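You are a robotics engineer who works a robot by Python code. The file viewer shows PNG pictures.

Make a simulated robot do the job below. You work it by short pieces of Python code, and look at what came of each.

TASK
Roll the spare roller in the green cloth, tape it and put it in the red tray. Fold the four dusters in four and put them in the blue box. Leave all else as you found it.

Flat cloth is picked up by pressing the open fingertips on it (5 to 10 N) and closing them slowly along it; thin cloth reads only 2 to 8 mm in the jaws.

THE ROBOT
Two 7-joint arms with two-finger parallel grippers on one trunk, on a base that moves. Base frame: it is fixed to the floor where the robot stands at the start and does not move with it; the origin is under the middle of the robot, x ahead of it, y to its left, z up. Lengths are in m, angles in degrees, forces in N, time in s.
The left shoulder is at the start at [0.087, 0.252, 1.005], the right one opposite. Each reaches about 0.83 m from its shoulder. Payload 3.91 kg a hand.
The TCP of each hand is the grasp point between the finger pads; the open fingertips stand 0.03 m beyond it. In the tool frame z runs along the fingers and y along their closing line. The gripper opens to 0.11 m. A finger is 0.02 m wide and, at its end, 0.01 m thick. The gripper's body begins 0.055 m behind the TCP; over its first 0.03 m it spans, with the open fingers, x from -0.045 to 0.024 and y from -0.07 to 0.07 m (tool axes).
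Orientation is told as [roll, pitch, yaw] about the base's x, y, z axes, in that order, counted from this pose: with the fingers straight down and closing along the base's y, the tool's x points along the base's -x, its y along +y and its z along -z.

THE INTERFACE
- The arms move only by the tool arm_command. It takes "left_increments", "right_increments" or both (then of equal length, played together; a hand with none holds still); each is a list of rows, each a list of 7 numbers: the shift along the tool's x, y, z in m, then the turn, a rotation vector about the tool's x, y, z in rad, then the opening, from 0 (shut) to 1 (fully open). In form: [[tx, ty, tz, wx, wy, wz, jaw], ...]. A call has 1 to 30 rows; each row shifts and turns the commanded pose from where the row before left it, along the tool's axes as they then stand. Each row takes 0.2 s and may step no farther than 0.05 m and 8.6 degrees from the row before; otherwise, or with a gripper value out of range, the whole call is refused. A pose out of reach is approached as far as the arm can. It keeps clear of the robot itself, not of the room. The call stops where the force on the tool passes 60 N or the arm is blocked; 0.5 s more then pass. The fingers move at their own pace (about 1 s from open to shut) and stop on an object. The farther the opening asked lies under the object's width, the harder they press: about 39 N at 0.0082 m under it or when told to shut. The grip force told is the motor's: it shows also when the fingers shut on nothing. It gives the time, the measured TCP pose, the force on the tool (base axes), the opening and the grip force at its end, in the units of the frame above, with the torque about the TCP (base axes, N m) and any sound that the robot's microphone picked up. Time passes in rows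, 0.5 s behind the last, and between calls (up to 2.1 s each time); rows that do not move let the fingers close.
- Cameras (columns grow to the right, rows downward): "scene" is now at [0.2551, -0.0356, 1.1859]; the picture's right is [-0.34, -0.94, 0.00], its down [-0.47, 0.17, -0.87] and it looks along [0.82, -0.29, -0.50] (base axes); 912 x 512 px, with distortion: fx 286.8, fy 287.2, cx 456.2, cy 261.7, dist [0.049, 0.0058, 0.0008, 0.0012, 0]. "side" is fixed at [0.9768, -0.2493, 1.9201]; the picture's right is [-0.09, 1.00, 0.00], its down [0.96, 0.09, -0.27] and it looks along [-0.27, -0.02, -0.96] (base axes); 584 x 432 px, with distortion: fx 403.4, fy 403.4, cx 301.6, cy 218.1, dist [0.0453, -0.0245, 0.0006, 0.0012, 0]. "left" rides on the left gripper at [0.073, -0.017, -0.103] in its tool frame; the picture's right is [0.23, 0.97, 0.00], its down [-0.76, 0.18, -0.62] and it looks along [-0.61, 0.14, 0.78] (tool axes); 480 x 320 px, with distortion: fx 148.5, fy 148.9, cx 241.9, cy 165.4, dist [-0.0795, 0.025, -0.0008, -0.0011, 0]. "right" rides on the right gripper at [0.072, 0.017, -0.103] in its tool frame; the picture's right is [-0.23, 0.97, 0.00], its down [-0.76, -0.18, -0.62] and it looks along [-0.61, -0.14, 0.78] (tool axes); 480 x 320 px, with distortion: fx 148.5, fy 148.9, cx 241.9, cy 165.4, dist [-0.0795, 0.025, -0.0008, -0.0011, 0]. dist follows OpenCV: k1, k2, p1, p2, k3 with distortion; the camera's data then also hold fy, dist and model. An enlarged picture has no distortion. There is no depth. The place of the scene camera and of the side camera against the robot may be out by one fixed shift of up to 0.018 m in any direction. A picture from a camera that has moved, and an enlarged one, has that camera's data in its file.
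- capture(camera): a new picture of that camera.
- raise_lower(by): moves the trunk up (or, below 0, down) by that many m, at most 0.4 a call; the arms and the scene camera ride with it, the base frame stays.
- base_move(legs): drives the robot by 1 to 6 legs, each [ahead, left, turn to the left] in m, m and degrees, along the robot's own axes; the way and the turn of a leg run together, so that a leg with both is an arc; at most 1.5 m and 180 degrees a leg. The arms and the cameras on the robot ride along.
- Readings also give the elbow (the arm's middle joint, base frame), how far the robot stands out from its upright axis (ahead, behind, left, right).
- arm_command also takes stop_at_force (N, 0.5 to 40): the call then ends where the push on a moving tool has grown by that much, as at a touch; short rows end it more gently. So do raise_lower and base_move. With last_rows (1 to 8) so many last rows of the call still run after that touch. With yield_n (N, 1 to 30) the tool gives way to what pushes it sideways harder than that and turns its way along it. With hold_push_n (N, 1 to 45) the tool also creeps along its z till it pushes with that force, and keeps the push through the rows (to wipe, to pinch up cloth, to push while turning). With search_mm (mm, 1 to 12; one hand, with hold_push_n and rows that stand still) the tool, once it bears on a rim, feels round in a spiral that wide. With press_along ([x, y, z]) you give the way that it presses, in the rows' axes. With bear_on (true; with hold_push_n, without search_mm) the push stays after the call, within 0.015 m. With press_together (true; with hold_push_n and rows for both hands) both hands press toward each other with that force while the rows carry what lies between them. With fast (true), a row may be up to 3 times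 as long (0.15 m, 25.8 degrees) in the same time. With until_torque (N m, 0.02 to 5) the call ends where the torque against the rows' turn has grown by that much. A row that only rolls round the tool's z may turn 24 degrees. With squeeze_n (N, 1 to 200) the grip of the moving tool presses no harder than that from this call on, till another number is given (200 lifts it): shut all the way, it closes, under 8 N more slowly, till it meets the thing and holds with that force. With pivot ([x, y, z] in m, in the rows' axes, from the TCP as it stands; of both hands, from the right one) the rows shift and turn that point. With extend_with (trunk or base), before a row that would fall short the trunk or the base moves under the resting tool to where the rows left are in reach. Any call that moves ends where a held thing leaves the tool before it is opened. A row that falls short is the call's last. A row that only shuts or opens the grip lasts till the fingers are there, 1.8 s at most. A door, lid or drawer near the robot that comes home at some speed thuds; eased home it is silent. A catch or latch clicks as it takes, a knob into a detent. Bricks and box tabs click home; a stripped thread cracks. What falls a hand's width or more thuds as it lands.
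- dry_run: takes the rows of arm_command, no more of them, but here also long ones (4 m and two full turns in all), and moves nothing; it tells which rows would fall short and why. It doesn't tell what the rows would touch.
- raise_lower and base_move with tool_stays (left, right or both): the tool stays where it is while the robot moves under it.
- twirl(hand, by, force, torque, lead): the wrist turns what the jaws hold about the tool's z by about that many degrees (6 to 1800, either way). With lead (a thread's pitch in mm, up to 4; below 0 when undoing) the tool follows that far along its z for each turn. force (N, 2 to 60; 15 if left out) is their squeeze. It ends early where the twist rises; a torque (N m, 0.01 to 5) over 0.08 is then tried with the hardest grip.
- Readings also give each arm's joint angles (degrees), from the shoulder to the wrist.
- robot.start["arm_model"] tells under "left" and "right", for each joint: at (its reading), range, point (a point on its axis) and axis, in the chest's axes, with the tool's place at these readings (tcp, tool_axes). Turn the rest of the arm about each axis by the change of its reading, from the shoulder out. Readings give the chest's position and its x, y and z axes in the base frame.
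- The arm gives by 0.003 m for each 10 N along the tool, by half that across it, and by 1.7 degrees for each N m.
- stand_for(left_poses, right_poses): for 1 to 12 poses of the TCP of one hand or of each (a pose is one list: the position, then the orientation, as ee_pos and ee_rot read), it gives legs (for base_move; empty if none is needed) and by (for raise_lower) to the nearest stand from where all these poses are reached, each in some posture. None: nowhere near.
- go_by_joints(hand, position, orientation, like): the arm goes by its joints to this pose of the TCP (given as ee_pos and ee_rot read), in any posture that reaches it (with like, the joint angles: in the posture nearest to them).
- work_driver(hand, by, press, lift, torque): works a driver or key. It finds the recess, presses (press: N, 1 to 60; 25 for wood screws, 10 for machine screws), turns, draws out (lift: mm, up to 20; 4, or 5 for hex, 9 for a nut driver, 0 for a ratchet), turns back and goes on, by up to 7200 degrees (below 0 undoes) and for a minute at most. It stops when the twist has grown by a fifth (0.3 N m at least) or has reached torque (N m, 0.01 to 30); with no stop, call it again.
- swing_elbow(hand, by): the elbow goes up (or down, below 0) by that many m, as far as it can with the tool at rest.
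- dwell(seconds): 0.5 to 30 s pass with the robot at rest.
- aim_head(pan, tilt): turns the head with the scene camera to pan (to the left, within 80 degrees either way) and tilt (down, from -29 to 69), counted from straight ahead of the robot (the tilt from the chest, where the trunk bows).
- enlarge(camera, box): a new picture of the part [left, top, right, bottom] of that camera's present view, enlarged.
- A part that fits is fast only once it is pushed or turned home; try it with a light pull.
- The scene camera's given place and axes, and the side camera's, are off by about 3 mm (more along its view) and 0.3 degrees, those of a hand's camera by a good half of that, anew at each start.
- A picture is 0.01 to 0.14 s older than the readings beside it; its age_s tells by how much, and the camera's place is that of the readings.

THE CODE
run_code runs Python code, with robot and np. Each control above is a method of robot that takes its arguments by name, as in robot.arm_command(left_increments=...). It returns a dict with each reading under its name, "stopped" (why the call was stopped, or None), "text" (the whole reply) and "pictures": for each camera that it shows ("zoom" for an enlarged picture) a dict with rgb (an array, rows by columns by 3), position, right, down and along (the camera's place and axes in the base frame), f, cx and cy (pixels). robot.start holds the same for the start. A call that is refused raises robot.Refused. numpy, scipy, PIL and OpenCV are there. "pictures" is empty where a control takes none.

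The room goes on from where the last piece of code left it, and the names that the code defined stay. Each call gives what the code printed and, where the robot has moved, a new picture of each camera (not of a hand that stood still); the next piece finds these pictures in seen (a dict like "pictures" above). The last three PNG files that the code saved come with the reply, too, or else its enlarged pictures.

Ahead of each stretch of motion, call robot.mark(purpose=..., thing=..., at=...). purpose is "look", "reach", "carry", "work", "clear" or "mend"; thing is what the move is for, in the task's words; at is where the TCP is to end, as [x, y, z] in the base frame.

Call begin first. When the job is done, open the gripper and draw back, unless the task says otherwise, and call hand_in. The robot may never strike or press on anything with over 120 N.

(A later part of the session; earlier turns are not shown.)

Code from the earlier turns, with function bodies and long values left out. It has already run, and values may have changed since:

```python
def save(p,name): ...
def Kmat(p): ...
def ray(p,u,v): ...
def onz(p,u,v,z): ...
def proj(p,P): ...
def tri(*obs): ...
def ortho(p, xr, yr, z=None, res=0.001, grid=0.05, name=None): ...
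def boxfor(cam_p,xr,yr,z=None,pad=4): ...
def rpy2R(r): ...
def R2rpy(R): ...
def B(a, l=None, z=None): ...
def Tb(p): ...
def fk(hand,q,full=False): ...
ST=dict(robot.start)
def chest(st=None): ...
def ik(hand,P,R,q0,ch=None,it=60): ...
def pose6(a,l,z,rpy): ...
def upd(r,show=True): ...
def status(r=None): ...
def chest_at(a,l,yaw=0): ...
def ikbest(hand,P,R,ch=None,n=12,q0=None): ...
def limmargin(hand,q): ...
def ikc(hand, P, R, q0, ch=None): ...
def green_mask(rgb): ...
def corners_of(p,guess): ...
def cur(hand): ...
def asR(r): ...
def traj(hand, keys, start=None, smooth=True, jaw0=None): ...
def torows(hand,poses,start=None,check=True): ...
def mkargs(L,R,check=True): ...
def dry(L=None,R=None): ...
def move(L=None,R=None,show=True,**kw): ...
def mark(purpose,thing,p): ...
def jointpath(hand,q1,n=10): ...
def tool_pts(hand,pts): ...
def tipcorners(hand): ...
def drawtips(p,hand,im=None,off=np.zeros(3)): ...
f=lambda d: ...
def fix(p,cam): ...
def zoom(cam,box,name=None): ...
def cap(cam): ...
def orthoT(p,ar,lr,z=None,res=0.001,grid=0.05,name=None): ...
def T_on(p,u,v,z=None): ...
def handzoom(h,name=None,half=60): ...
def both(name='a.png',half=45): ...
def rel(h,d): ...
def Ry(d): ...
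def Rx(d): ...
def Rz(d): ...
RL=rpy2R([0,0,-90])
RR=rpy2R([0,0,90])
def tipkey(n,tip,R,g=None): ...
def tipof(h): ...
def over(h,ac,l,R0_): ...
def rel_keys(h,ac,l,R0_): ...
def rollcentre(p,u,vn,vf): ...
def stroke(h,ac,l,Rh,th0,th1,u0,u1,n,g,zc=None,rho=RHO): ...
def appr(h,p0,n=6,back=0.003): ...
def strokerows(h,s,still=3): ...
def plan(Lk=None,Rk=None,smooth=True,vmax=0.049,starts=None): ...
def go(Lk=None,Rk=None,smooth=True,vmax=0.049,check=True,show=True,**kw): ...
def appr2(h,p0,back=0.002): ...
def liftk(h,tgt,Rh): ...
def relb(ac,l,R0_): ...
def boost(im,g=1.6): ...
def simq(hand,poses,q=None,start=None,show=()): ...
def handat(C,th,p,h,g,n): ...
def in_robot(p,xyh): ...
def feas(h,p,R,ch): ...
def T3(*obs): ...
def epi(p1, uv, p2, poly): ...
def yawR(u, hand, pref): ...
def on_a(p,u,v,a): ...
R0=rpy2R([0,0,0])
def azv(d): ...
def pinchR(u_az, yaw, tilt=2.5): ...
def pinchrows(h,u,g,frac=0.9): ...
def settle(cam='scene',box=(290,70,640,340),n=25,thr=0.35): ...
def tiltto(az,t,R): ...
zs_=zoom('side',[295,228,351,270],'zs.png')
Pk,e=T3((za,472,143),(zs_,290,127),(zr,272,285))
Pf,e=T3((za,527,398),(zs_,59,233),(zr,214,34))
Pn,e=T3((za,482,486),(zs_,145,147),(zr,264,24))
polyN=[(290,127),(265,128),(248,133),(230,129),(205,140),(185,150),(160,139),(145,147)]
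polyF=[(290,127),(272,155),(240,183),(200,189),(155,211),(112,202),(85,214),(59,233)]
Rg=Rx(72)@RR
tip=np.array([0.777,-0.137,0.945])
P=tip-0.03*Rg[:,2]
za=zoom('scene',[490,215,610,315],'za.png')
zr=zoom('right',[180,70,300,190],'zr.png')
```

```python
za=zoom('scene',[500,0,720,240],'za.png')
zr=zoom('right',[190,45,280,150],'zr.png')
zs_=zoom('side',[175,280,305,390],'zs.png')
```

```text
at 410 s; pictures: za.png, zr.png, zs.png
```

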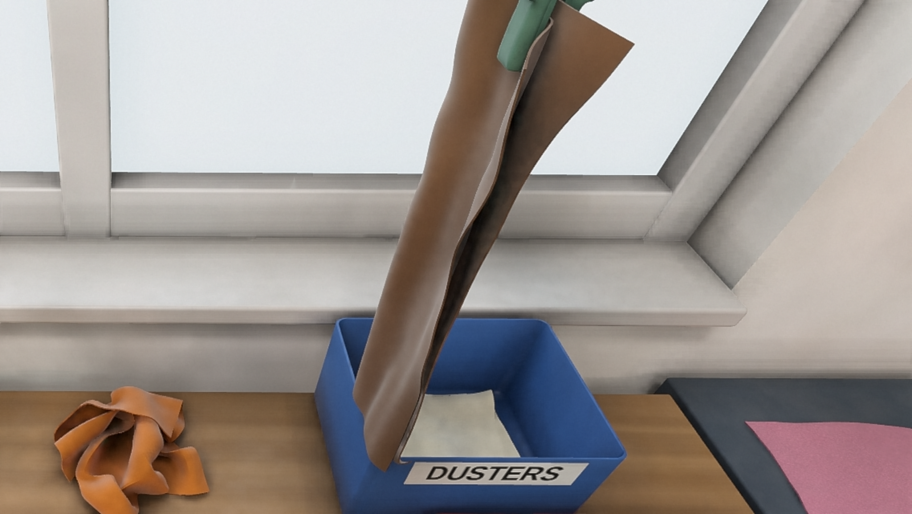

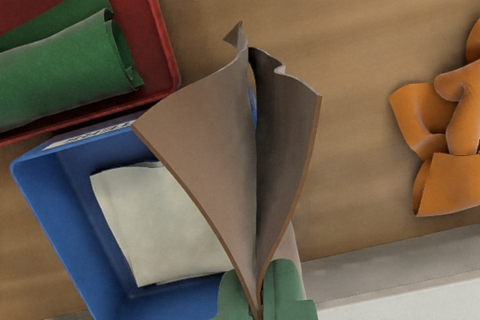

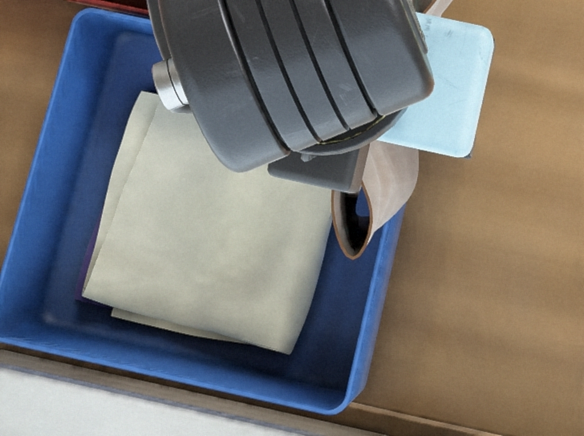

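```python
print('bottom',T3((za,385,471),(zr,248,48)),T3((za,402,461),(zr,242,20)))
print('cream top',T3((za,492,390),(zs_,83,295),(zr,137,284)), T3((zs_,141,92),(zr,90,176)))
print('top c',T3((za,634,44),(zr,132,126)),T3((za,525,65),(zr,320,96)),T_on(zs_,352,258,1.213))
Rk=[(3,np.array([1.012,-0.258,1.215]),Ry(-2)@R0,0.0),(2,np.array([1.022,-0.283,1.163]),Ry(-2)@R0,0.0),(4,np.array([1.022,-0.347,1.078]),R0,0.0),(4,np.array([1.022,-0.424,0.987]),R0,0.0)]
mark('work','brown duster: second fold, into the blue box',[1.022,-0.424,0.987])
r=go(None,Rk)
za=zoom('scene',[530,130,700,245],'za.png')
zr=zoom('right',[130,40,400,220],'zr.png')
pb=zoom('side',[155,272,285,392],'pb.png')
```

```text
bottom (array([ 0.8886, -0.223 ,  0.9384]), [0.0028, 0.0028]) (array([ 0.8726, -0.2227,  0.9666]), [0.0029, 0.0029])
cream top (array([ 1.0905, -0.4153,  0.8489]), [0.0019, 0.0022, 0.004]) (array([ 0.9631, -0.4187,  0.8289]), [0.0014, 0.0014])
top c (array([ 0.8882, -0.2436,  1.215 ]), [0.0018, 0.0018]) (array([ 0.8929, -0.2013,  1.2064]), [0.0019, 0.0019]) [ 1.0192 -0.2185  1.213 ]
t=413.4 stopped=None
 L T[0.881  0.1394 1.0291] rpyT[ -0.1 -25.1 -90.1] F[-0.5  0.1  0. ] gap 0.0330 grip 0 q[ 98  40 -60  98  94 -90 -35]
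 R T[ 1.0219 -0.4236  0.9862] rpyT[ 0.  -0.2 -0.2] F[-0.2 -0.2 -0.3] gap 0.0026 grip 39 q[ 124   33 -114   41  109  -84    6]
  >> right joints allow a turn about the tool's z of: [170.0, -170.0] | stops so far: 1, the hardest at 63 N
at 414 s; pictures: scene, right, side, za.png, zr.png, pb.png
```

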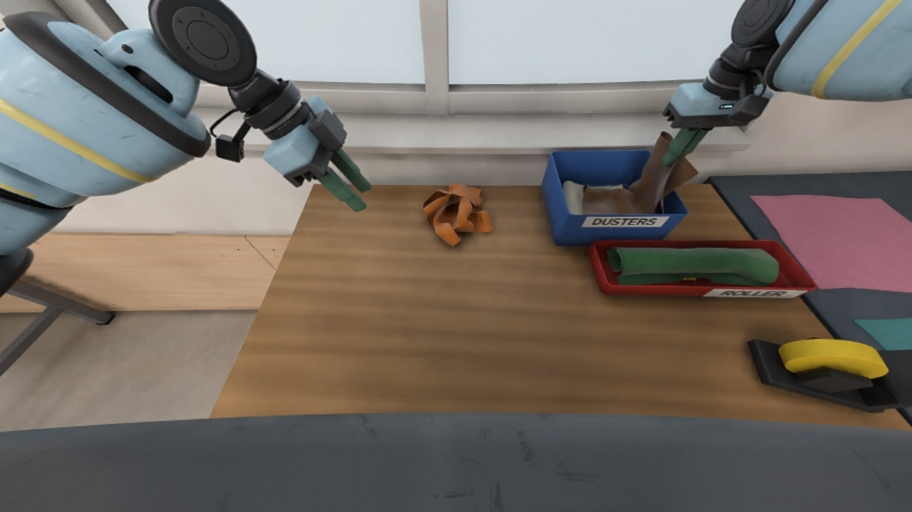

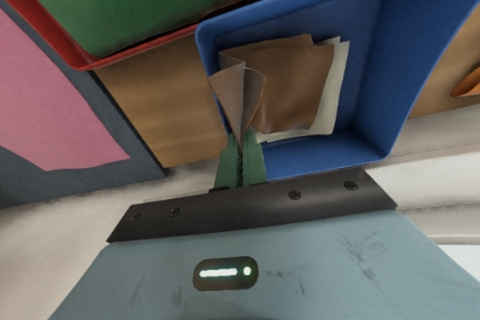

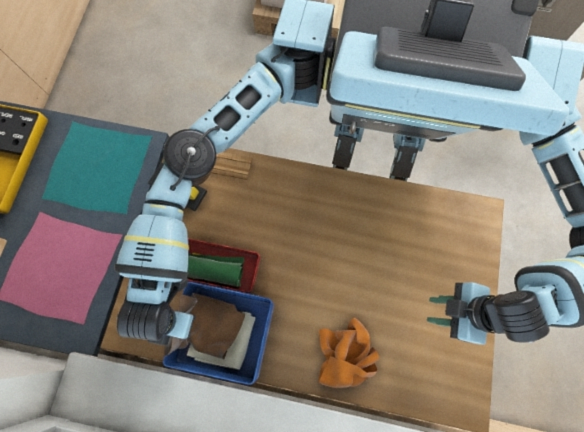

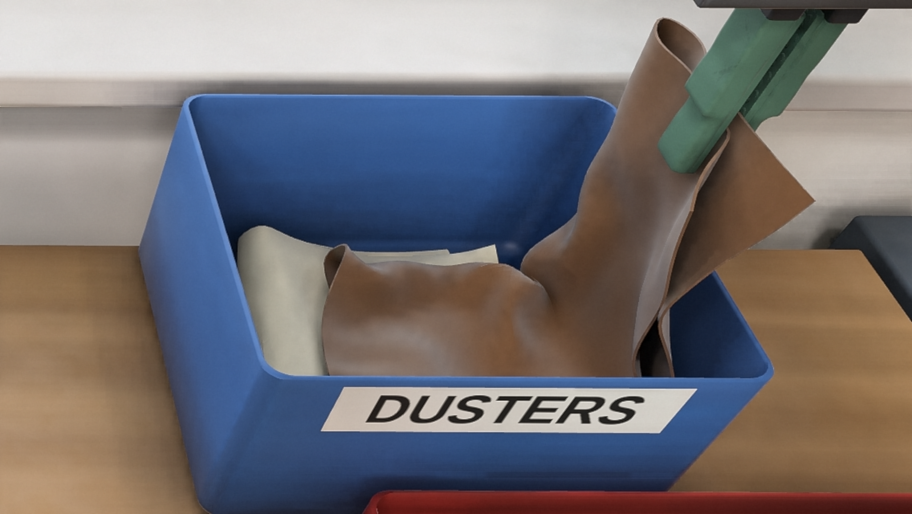

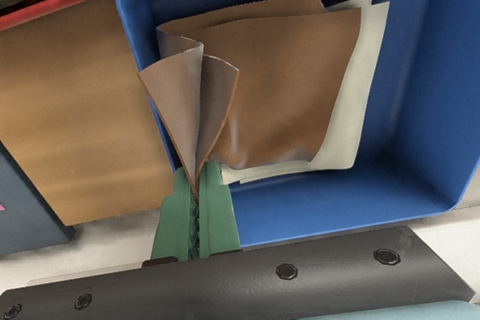

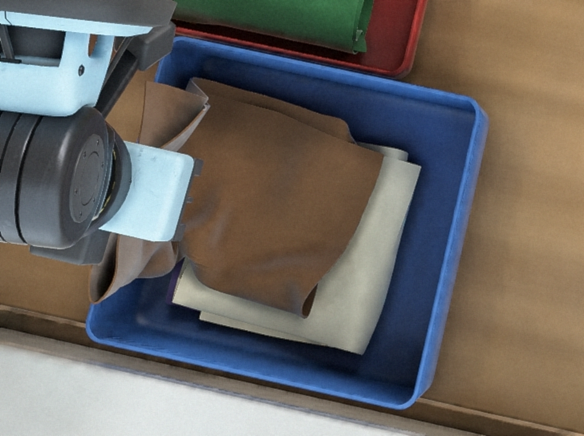

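```python
print('near corner',T3((pb,383,155),(zr,360,9)))
print('crease end',T3((pb,305,317),(za,343,247),(zr,309,163)))
print('mid',T_on(pb,348,243,0.86),T_on(za,323,330,0.86))
print('near edges',T_on(pb,260,95,0.85),T_on(pb,260,108,0.855),T_on(pb,345,122,0.85))
print('far edge',T_on(pb,230,298,0.865))
print('top',T3((pb,147,82),(zr,138,72),(za,815,201)),T3((pb,208,104),(zr,239,70)),T3((pb,95,302),(za,660,19)))
```

```text
near corner (array([ 0.968 , -0.2962,  0.8654]), [0.0008, 0.0008])
crease end (array([ 1.0818, -0.3247,  0.8564]), [0.0021, 0.0039, 0.0026])
mid [ 1.0309 -0.3067  0.86  ] [ 1.0115 -0.2988  0.86  ]
near edges [ 0.9454 -0.3945  0.85  ] [ 0.9544 -0.391   0.855 ] [ 0.9516 -0.3304  0.85  ]
far edge [ 1.0814 -0.3758  0.865 ]
top (array([ 0.9567, -0.434 ,  0.9838]), [0.0009, 0.0025, 0.0018]) (array([ 0.9639, -0.3944,  0.9847]), [0.0018, 0.0018]) (array([ 1.0899, -0.43  ,  0.979 ]), [0.0005, 0.0005])
at 414 s; pictures: none, as the robot has not moved
```

```python
Rb=rpy2R([0,0,-9])
Rk=[tipkey(2,np.array([1.021,-0.388,0.945]),rpy2R([0,0,-4]),0.0),tipkey(2,np.array([1.021,-0.354,0.912]),Rb,0.0),tipkey(2,np.array([1.021,-0.342,0.879]),Rb,0.0)]
mark('work','brown duster: second fold, into the blue box',[1.021,-0.342,0.909])
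r=go(None,Rk)
za=zoom('scene',[545,145,675,235],'za.png')
zr=zoom('right',[110,20,380,200],'zr.png')
```

```text
t=415.7 stopped=None
 L T[0.8811 0.1394 1.029 ] rpyT[ -0.1 -25.1 -90.1] F[-0.7  0.1 -0.2] gap 0.0330 grip 0 q[ 98  40 -60  98  94 -90 -36]
 R T[ 1.0208 -0.3414  0.909 ] rpyT[ 0.   0.3 -8.7] F[-0.2 -0.4 -0.3] gap 0.0026 grip 39 q[ 118   28 -116   48  110  -75   25]
  >> right joints allow a turn about the tool's z of: [150.0, -200.0] | stops so far: 1, the hardest at 63 N
at 416 s; pictures: scene, right, side, za.png, zr.png
```

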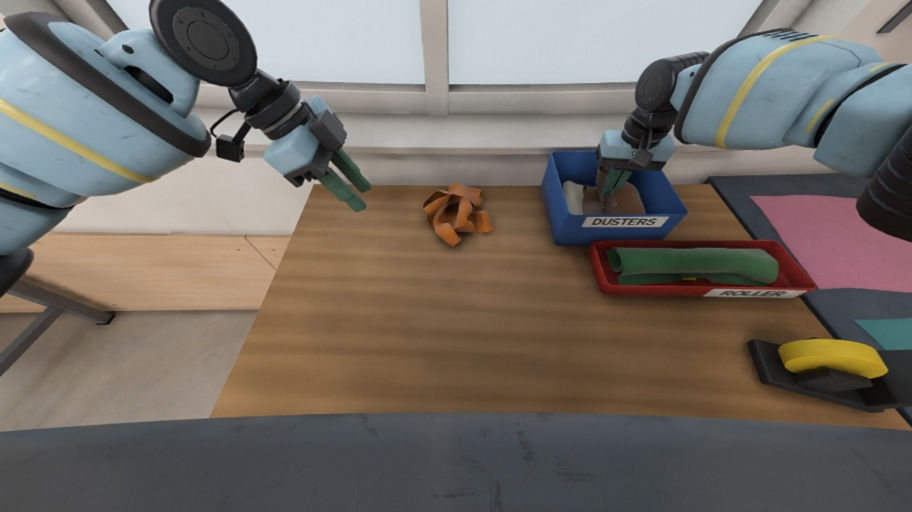

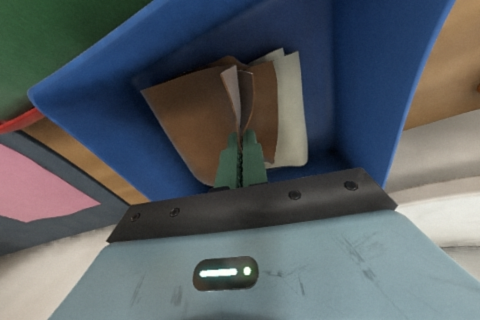

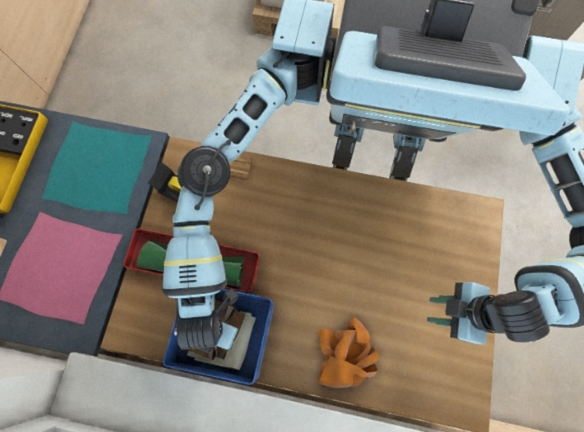

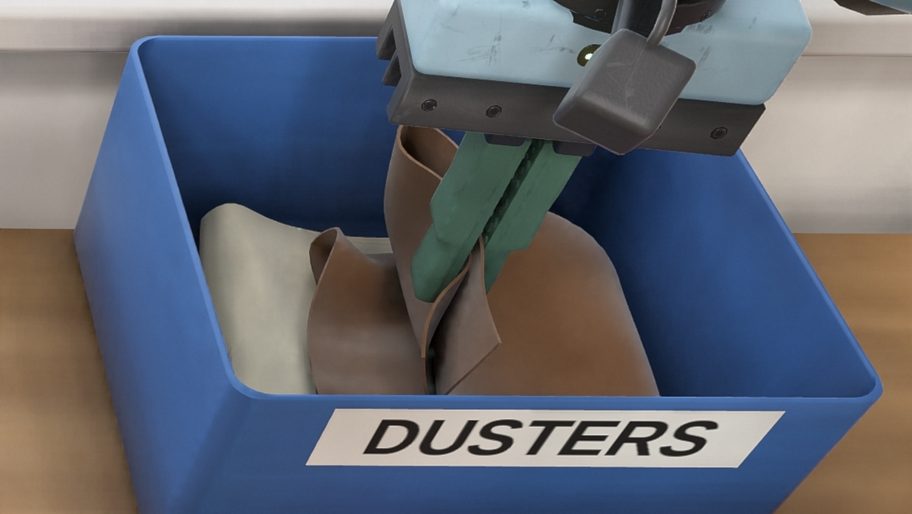

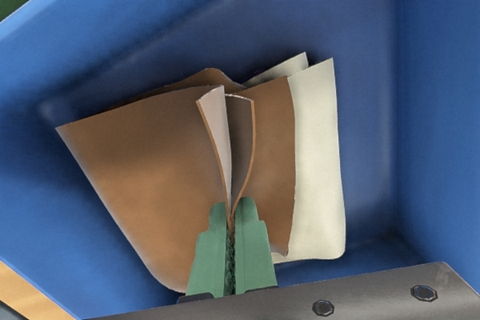

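```python
oa=zoom('scene',[415,177,505,253],'oa.png')
os_=zoom('side',[305,310,395,395],'os.png')
ol=zoom('left',[243,98,330,160],'ol.png')
```

```text
at 416 s; pictures: oa.png, os.png, ol.png
```

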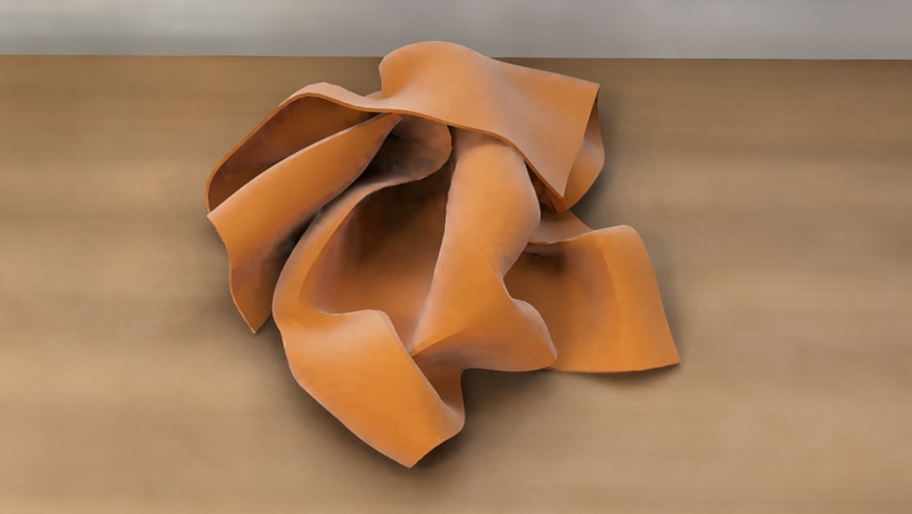

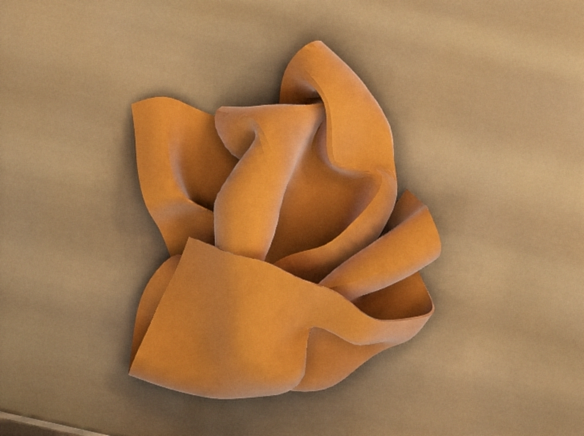

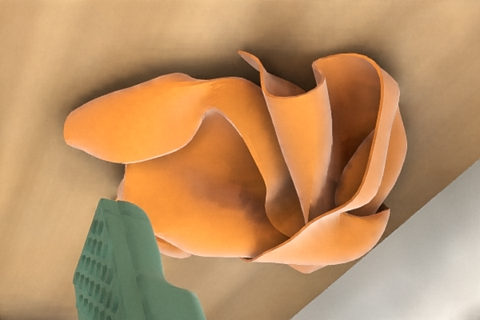

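```python
O2,e=T3((oa,680,363),(os_,132,102)); print('O2',O2,e)
print('O1',T3((oa,562,197),(os_,188,237)),'O4',T3((oa,410,467),(os_,320,41)),'O3',T3((oa,254,334),(ol,239,52)))
eR=[(132,102),(135,140),(142,190),(152,215),(165,240),(171,257)]
for uv in [(668,325),(655,275),(638,232)]: print('right edge',epi(oa,uv,os_,eR))
eN=[(132,102),(150,97),(170,97),(190,105),(215,113)]
for uv in [(650,369),(610,373),(560,371)]: print('near edge',epi(oa,uv,os_,eN))
print('ridge',epi(oa,(620,310),os_,[(167,100),(168,140),(172,170),(182,197)]))
print('lobe',T3((oa,553,345),(os_,217,112)))
```

```text
O2 [ 0.9672 -0.1028  0.8206] [0.0002, 0.0002]
O1 (array([ 1.0248, -0.0643,  0.8406]), [0.0006, 0.0006]) O4 (array([ 0.9188, -0.0137,  0.8247]), [0.0012, 0.0012]) O3 (array([0.9822, 0.0407, 0.8205]), [0.0023, 0.0023])
right edge (array([ 0.9813, -0.0992,  0.8238]), np.float64(0.0))
right edge (array([ 0.996 , -0.0948,  0.8327]), np.float64(0.0))
right edge (array([ 1.0102, -0.0893,  0.8388]), np.float64(0.0001))
near edge (array([ 0.9624, -0.092 ,  0.823 ]), np.float64(0.0001))
near edge (array([ 0.9619, -0.0788,  0.8214]), np.float64(0.0))
near edge (array([ 0.9639, -0.0621,  0.8201]), np.float64(0.0001))
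ridge (array([ 0.9817, -0.0823,  0.8307]), np.float64(0.0))
lobe (array([ 0.9637, -0.06  ,  0.833 ]), [0.0008, 0.0008])
at 416 s; pictures: none, as the robot has not moved
```

```python
Pr,Rr=cur('right'); Pl,Rl=cur('left')
uo=azv(55); Ro=pinchR(55,145,5.0); ub=azv(81)
to=np.array([0.9672,-0.1028,0.8235])+0.010*uo
Rk=[(2,Pr+0.014*ub+[0,0,0.002],None,0.035),(2,Pr+0.04*ub+[0,0,0.02],None,0.04),(2,Pr+0.055*ub+[0,0,0.09],None,0.04),(9,np.array([0.975,-0.17,1.01]),rpy2R([0,0,68]),0.034),tipkey(10,to+[-0.002,-0.003,0.065],Ro,0.034)]
Lk=[(2,Pl,None,0.034),(2,Pl,None,0.034),(2,Pl,None,0.034),(9,np.array([0.83,0.18,1.02]),Rx(-55)@RL,0.036),(10,np.array([0.80,0.20,1.0]),Rx(-80)@RL,0.04)]
Lp,Rp=plan(Lk,Rk); simq('left',Lp,show=(14,len(Lp)-1)); simq('right',Rp,show=(14,len(Rp)-1))
mark('reach','orange duster: a corner',to+[0,0,0.095])
r=go(Lk,Rk)
za=zoom('scene',[530,140,700,255],'za.png')
pb=zoom('side',[155,272,285,392],'pb.png')
cr=zoom('right',[180,70,300,170],'cr.png')
```

```text
14 [ 77.  56. -46. 107. 113. -72. -50.] 0.0001 [0.5914 0.4982 1.0567]
25 [ 52.  60. -32. 106. 140. -62. -78.] 0.0001 [0.5197 0.5149 1.0142]
14 [ 128.   22. -109.   68.  107.  -83.  -18.] 0.0 [ 0.7334 -0.3658  1.2308]
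25 [ 117.   16. -106.   68.   99.  -72.  -94.] 0.0001 [ 0.7492 -0.3297  1.171 ]
t=421.7 stopped=None
 L T[0.8005 0.1999 1.0006] rpyT[  0.4 -80.  -90.5] F[-2.  -0.8  0.4] gap 0.0390 grip 0 q[ 52  60 -32 106 140 -62 -78]
 R T[ 0.9689 -0.1002  0.9194] rpyT[ -5.   -0.1 144.7] F[-0.2 -0.3 -0.1] gap 0.0346 grip 0 q[ 117   16 -106   68   99  -72  -94]
  >> left joints allow a turn about the tool's z of: [110.0, -270.0] | right joints allow a turn about the tool's z of: [270.0, -70.0] | stops so far: 1, the hardest at 63 N
at 422 s; pictures: scene, right, left, side, za.png, pb.png, cr.png
```

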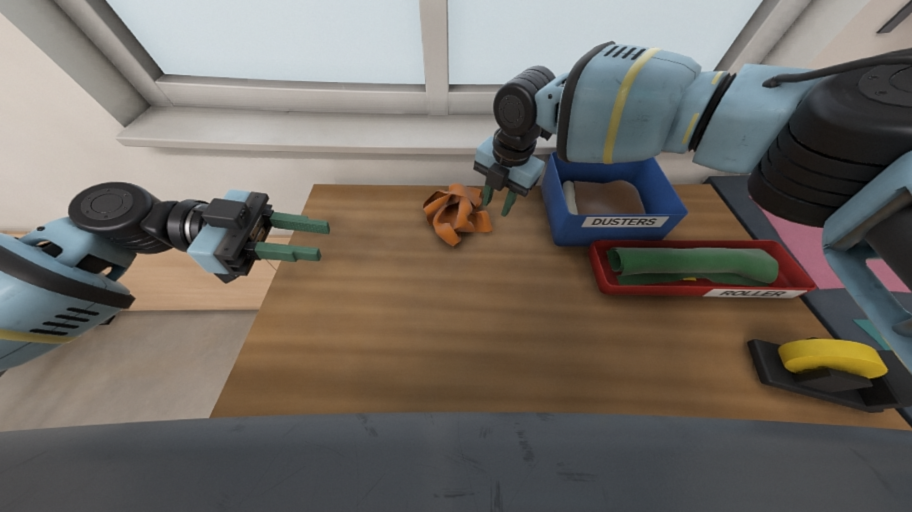

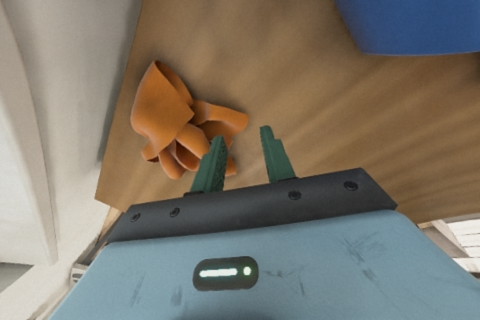

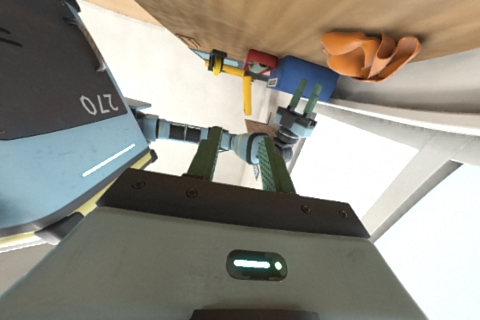

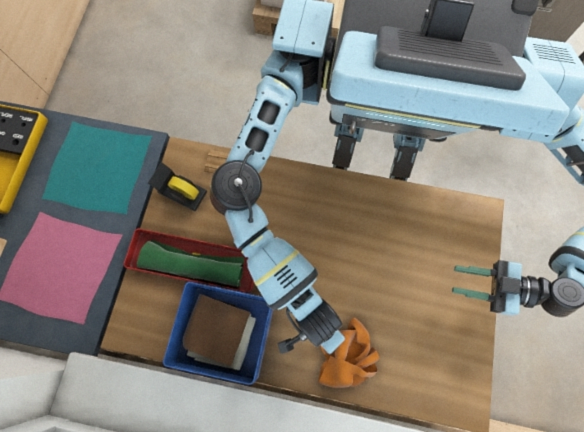

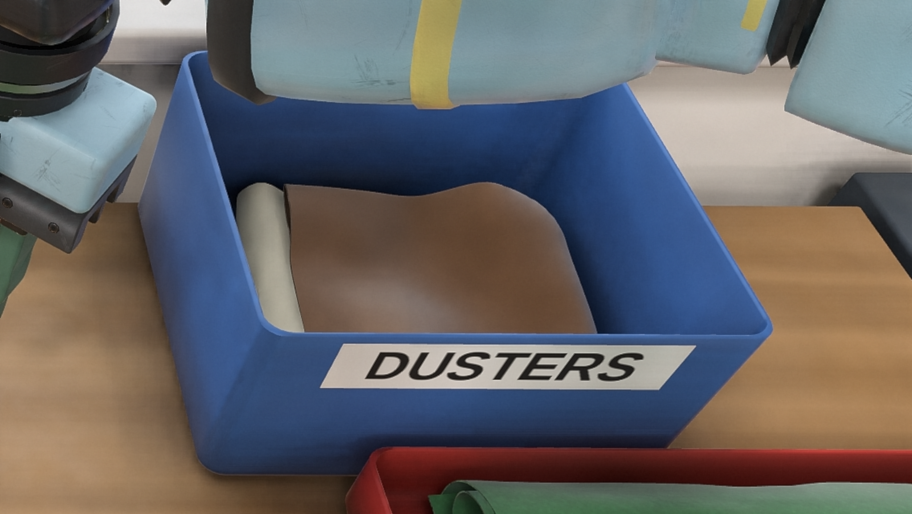

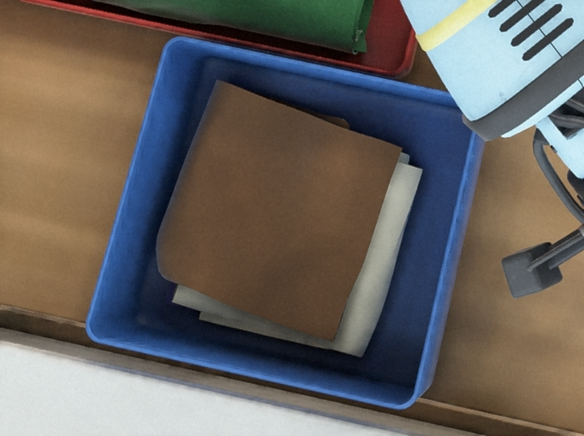

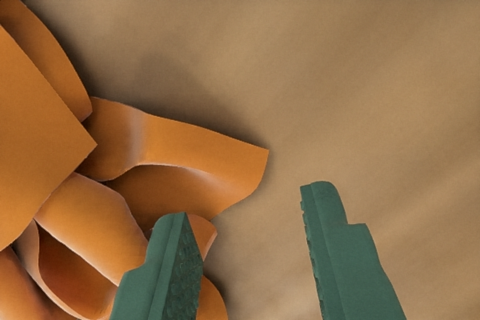

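```python
X=T_on(cr,268,149,0.823); print(X,T3((cr,268,149),(os_,132,102)))
to=np.array([X[0],X[1],0.8232])+0.0105*uo
r=go(None,[tipkey(2,to+[0,0,0.018]-0.002*uo,Ro,0.034),tipkey(2,to,Ro,0.034)])
cr0=zoom('right',[180,70,300,170],'cr0.png')
```

```text
[ 0.9685 -0.1023  0.823 ] (array([ 0.9678, -0.1026,  0.8223]), [0.0008, 0.0008])
t=422.9 stopped=None
 L T[0.8005 0.2001 1.0005] rpyT[  0.4 -80.  -90.4] F[-2.3 -0.6  0.3] gap 0.0390 grip 0 q[ 52  60 -32 106 139 -62 -78]
 R T[ 0.9737 -0.0963  0.8529] rpyT[ -5.3   0.2 145.3] F[ 0.8 -0.5  1. ] gap 0.0346 grip 0 q[ 111   13 -108   62   97  -66  -96]
  >> right joints allow a turn about the tool's z of: [270.0, -70.0] | stops so far: 1, the hardest at 63 N
at 423 s; pictures: scene, right, side, cr0.png
```

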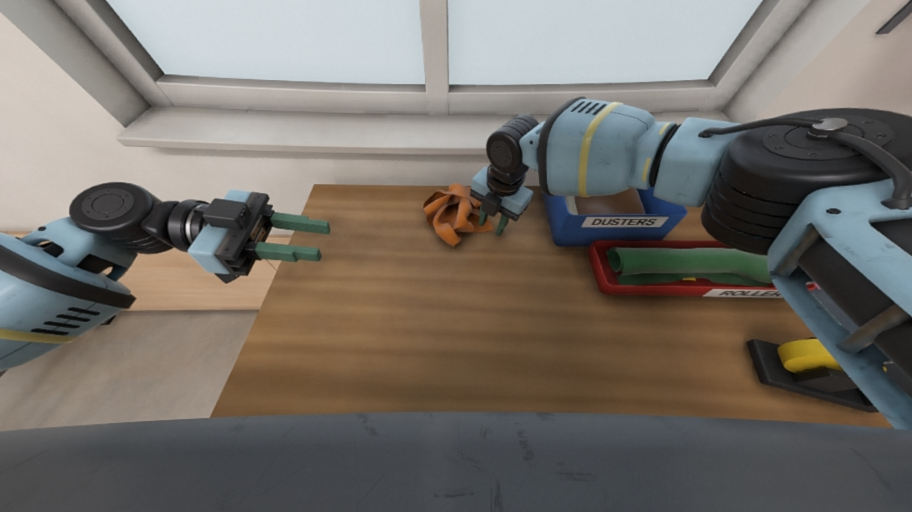

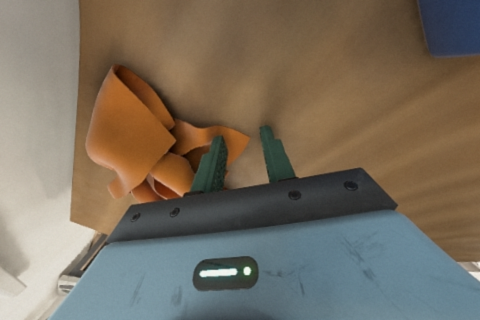

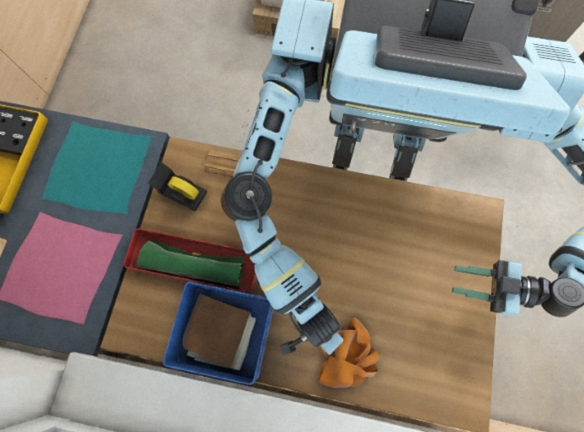

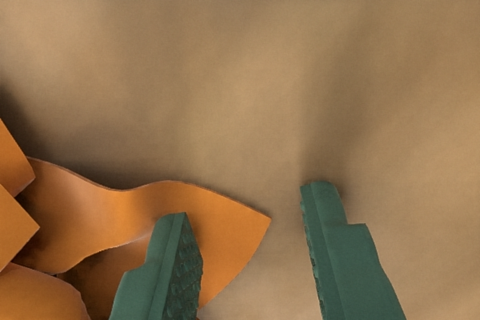

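```python
mark('reach','orange duster: a corner',cur('right')[0])
r=move(None,traj('right',[(2,None,None,0.034)])+pinchrows('right',uo,0.034,0.85),hold_push_n=6)
cr=zoom('right',[190,85,290,165],'cr.png')
```

```text
t=425.0 stopped=None
 L T[0.8002 0.2001 1.0005] rpyT[  0.4 -80.  -90.4] F[-2.1 -0.8  0.1] gap 0.0390 grip 0 q[ 52  60 -32 106 139 -62 -78]
 R T[ 0.9826 -0.0833  0.8517] rpyT[ -5.    0.3 145.1] F[-1.4 -1.7  5.8] gap 0.0000 grip 30 q[ 110    9 -108   57   97  -68  -98]
  >> right joints allow a turn about the tool's z of: [270.0, -70.0] | stops so far: 1, the hardest at 63 N
at 425 s; pictures: scene, right, side, cr.png
```

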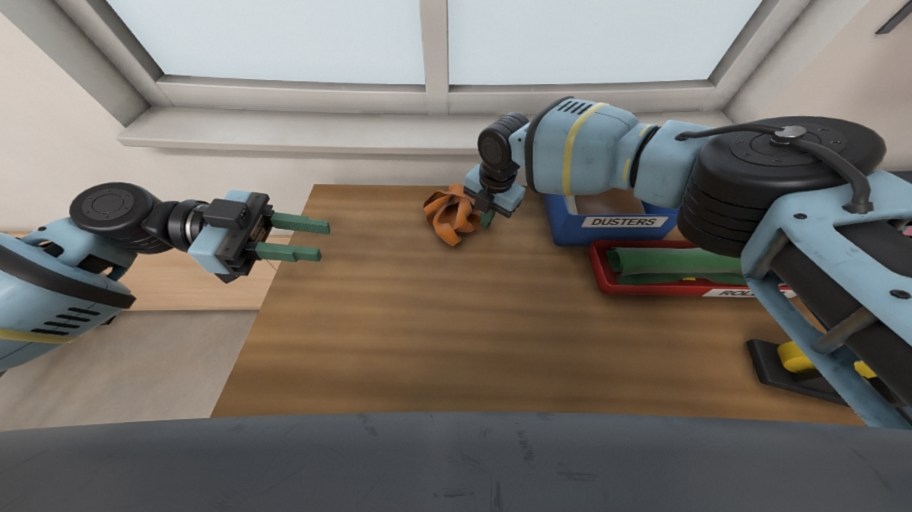

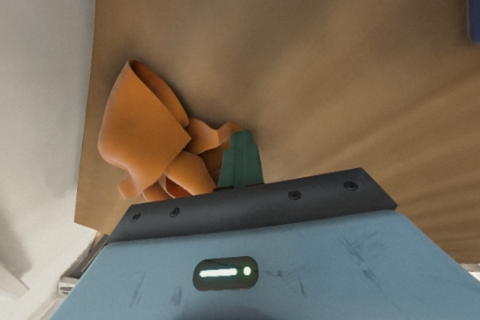

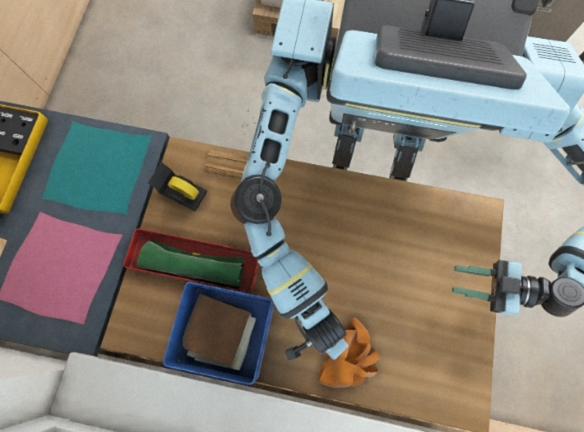

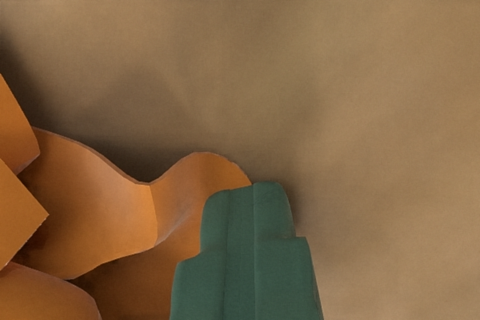

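```python
Pr,Rr=cur('right')
Ro2=pinchR(55,145,3.0)
mark('mend','orange duster: the corner again',Pr-0.03*uo)
Rk=[(1,Pr+0.004*uo,Ro2,0.0),(3,Pr-0.026*uo,Ro2,0.0),(1,Pr-0.026*uo+[0,0,0.016],None,0.0),(2,Pr-0.022*uo+[0,0,0.018],None,0.034)]
r=move(None,traj('right',Rk[1:],smooth=False))
cr=zoom('right',[170,70,300,170],'cr.png')
oa=zoom('scene',[455,195,525,245],'oa.png')
```

```text
t=426.6 stopped=None
 L T[0.8003 0.2003 1.0005] rpyT[  0.3 -80.  -90.4] F[-1.8 -0.7  0.3] gap 0.0390 grip 0 q[ 52  60 -32 106 140 -62 -78]
 R T[ 0.9698 -0.1011  0.8673] rpyT[ -3.1   0.  145.2] F[-0.3 -0.5 -0.1] gap 0.0339 grip 0 q[ 112   13 -107   63   97  -70  -96]
  >> right joints allow a turn about the tool's z of: [270.0, -70.0] | stops so far: 1, the hardest at 63 N
at 427 s; pictures: scene, right, side, cr.png, oa.png
```

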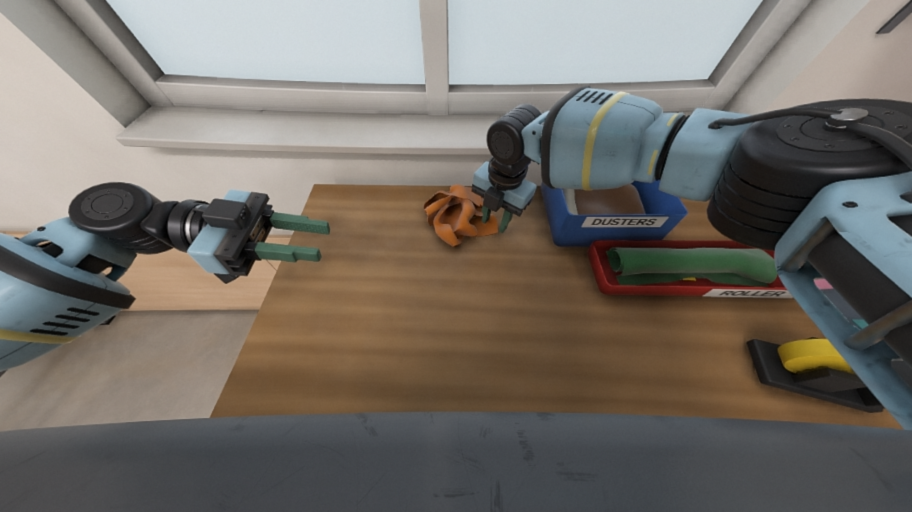

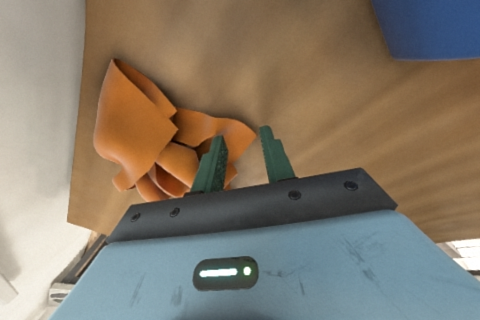

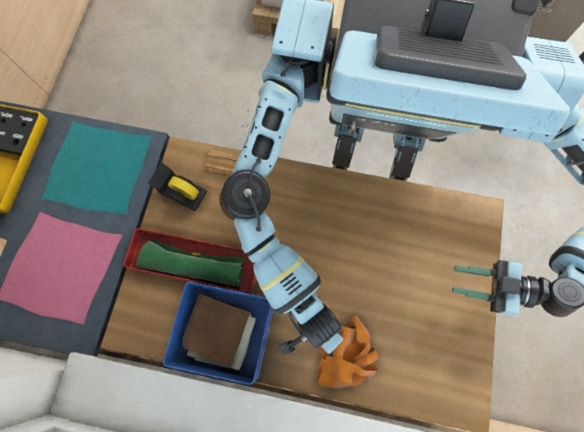

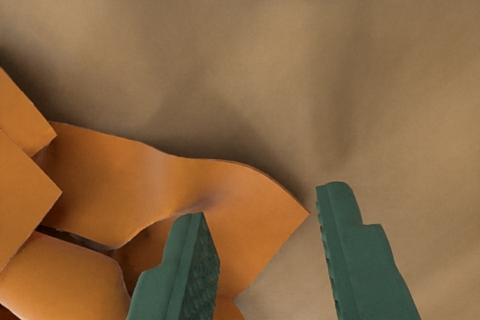

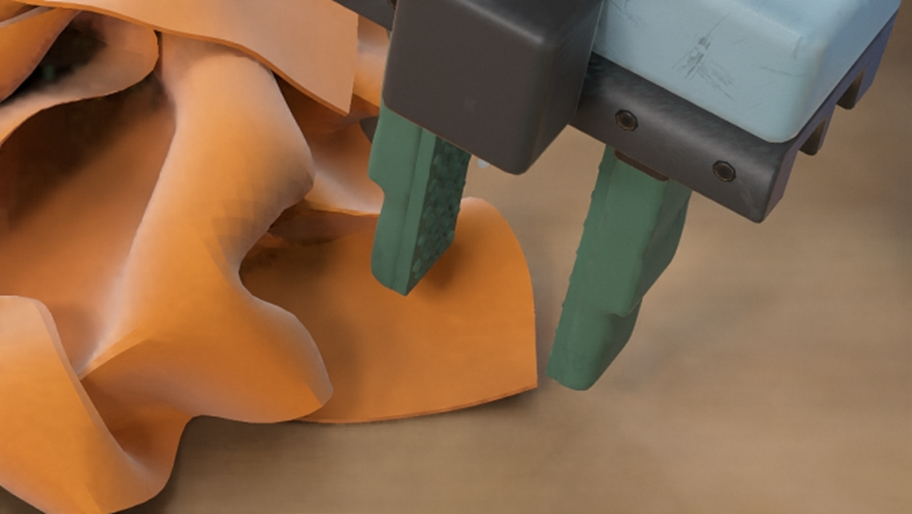

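```python
Pq,Rq_=cur('right')
X,e=T3((cr,310,213),(oa,537,387)); print(X,e,Rq_.T@(X-Pq))
for uv in [(533,300),(520,245),(490,203)]: print('R',epi(oa,uv,cr,[(310,213),(285,188),(255,168),(225,160),(185,158),(140,143)]))
for uv in [(480,403),(400,418)]: print('N',epi(oa,uv,cr,[(310,213),(280,245),(255,275),(235,298),(222,320)]))
print('lobe',T_on(oa,330,390,0.83),T_on(oa,312,185,0.855))
```

```text
[ 0.9585 -0.1117  0.8249] [0.0007, 0.0007] [-0.0032  0.0174  0.0415]
R (array([ 0.9794, -0.1125,  0.8296]), np.float64(0.0001))
R (array([ 0.9917, -0.11  ,  0.8341]), np.float64(0.0))
R (array([ 1.0017, -0.1037,  0.8369]), np.float64(0.0001))
N (array([ 0.9564, -0.1001,  0.8214]), np.float64(0.0001))
N (array([ 0.9537, -0.0826,  0.8194]), np.float64(0.0))
lobe [ 0.9525 -0.0665  0.83  ] [ 0.9892 -0.0624  0.855 ]
at 427 s; pictures: none, as the robot has not moved
```

```python
uo=azv(50); Ro3=pinchR(50,140,0.5)
to=np.array([0.9585,-0.1117,0.8228])+0.0235*uo
mark('reach','orange duster: a corner',to+[0,0,0.03])
r=go(None,[tipkey(1,to+[0,0,0.014],Ro3,0.028),tipkey(2,to,Ro3,0.028)])
r=move(None,traj('right',[(2,None,None,0.028)])+pinchrows('right',uo,0.028,0.0),hold_push_n=8)
cr=zoom('right',[190,85,290,165],'cr.png')
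oa=zoom('scene',[455,195,525,245],'oa.png')
```

```text
t=427.6 stopped=None
 L T[0.8003 0.2003 1.0005] rpyT[  0.3 -80.  -90.3] F[-2.  -0.5  0.3] gap 0.0390 grip 0 q[ 52  60 -32 106 140 -62 -78]
 R T[ 0.9735 -0.0944  0.8533] rpyT[ -0.4   0.  139.9] F[-0.4 -0.3  0. ] gap 0.0282 grip 0 q[ 110    9 -107   57   97  -72  -92]
  >> right joints allow a turn about the tool's z of: [270.0, -80.0] | stops so far: 1, the hardest at 63 N
t=430.9 stopped=None
 L T[0.8    0.2002 1.0004] rpyT[  0.3 -80.  -90.4] F[-1.9 -0.6  0.3] gap 0.0390 grip 0 q[ 52  60 -32 106 140 -62 -78]
 R T[ 0.9734 -0.0938  0.8518] rpyT[ -0.7   0.  139.8] F[-0.2 -1.5  7.9] gap 0.0000 grip 30 q[ 110    9 -107   57   96  -72  -92]
  >> left_mean force: [-1.96, -0.63, 0.33] | right_mean force: [-0.89, -0.97, 7.6] | right joints allow a turn about the tool's z of: [270.0, -80.0] | stops so far: 1, the hardest at 63 N
at 431 s; pictures: scene, right, side, cr.png, oa.png
```

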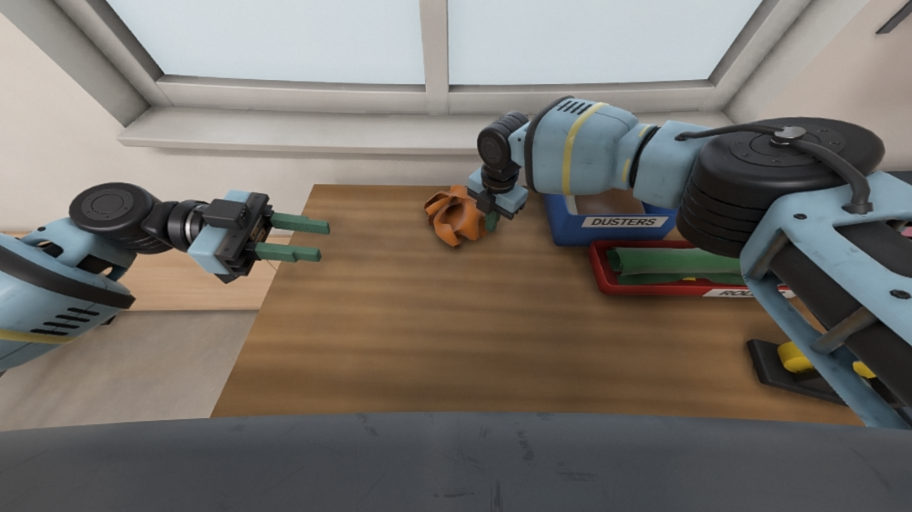

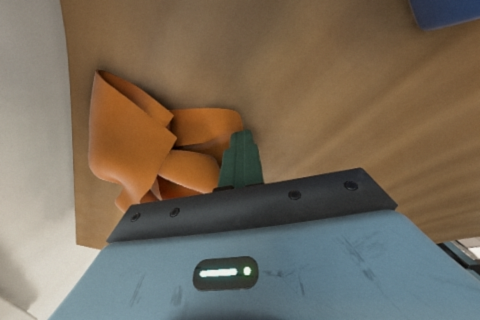

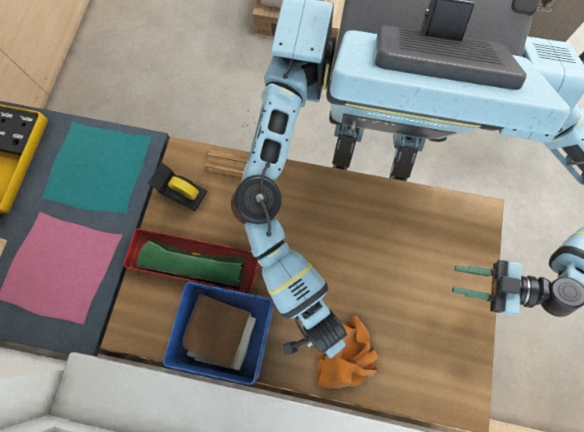

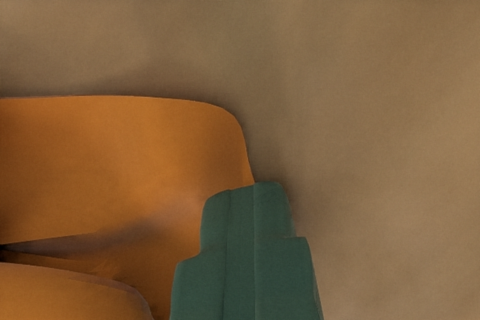

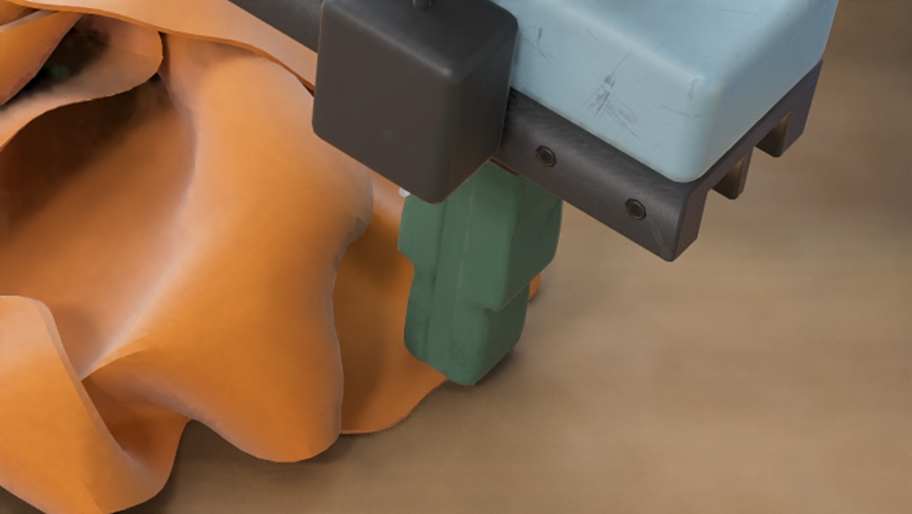

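```python
Pr,Rr=cur('right')
dv=azv(45)
mark('mend','orange duster: the corner again',Pr-0.05*dv)
Rk=[(4,Pr-0.05*dv,None,0.0),(1,Pr-0.05*dv+[0,0,0.02],None,0.0),(2,Pr-0.043*dv+[0,0,0.03],None,0.042)]
r=move(None,traj('right',Rk,smooth=False))
cr=zoom('right',[130,60,300,190],'cr.png')
oa=zoom('scene',[440,185,540,260],'oa.png')
os_=zoom('side',[295,305,395,395],'os.png')
```

```text
t=432.7 stopped=None
 L T[0.8002 0.2004 1.0006] rpyT[  0.4 -80.  -90.4] F[-2.1 -0.8  0.2] gap 0.0390 grip 0 q[ 52  60 -32 106 140 -62 -78]
 R T[ 0.9434 -0.1245  0.8792] rpyT[ -0.8  -0.2 139.8] F[-0.4 -0.3 -0.5] gap 0.0416 grip 0 q[ 113   19 -106   73   94  -73  -86]
  >> right joints allow a turn about the tool's z of: [260.0, -80.0] | stops so far: 1, the hardest at 63 N
at 433 s; pictures: scene, right, side, cr.png, oa.png, os.png
```

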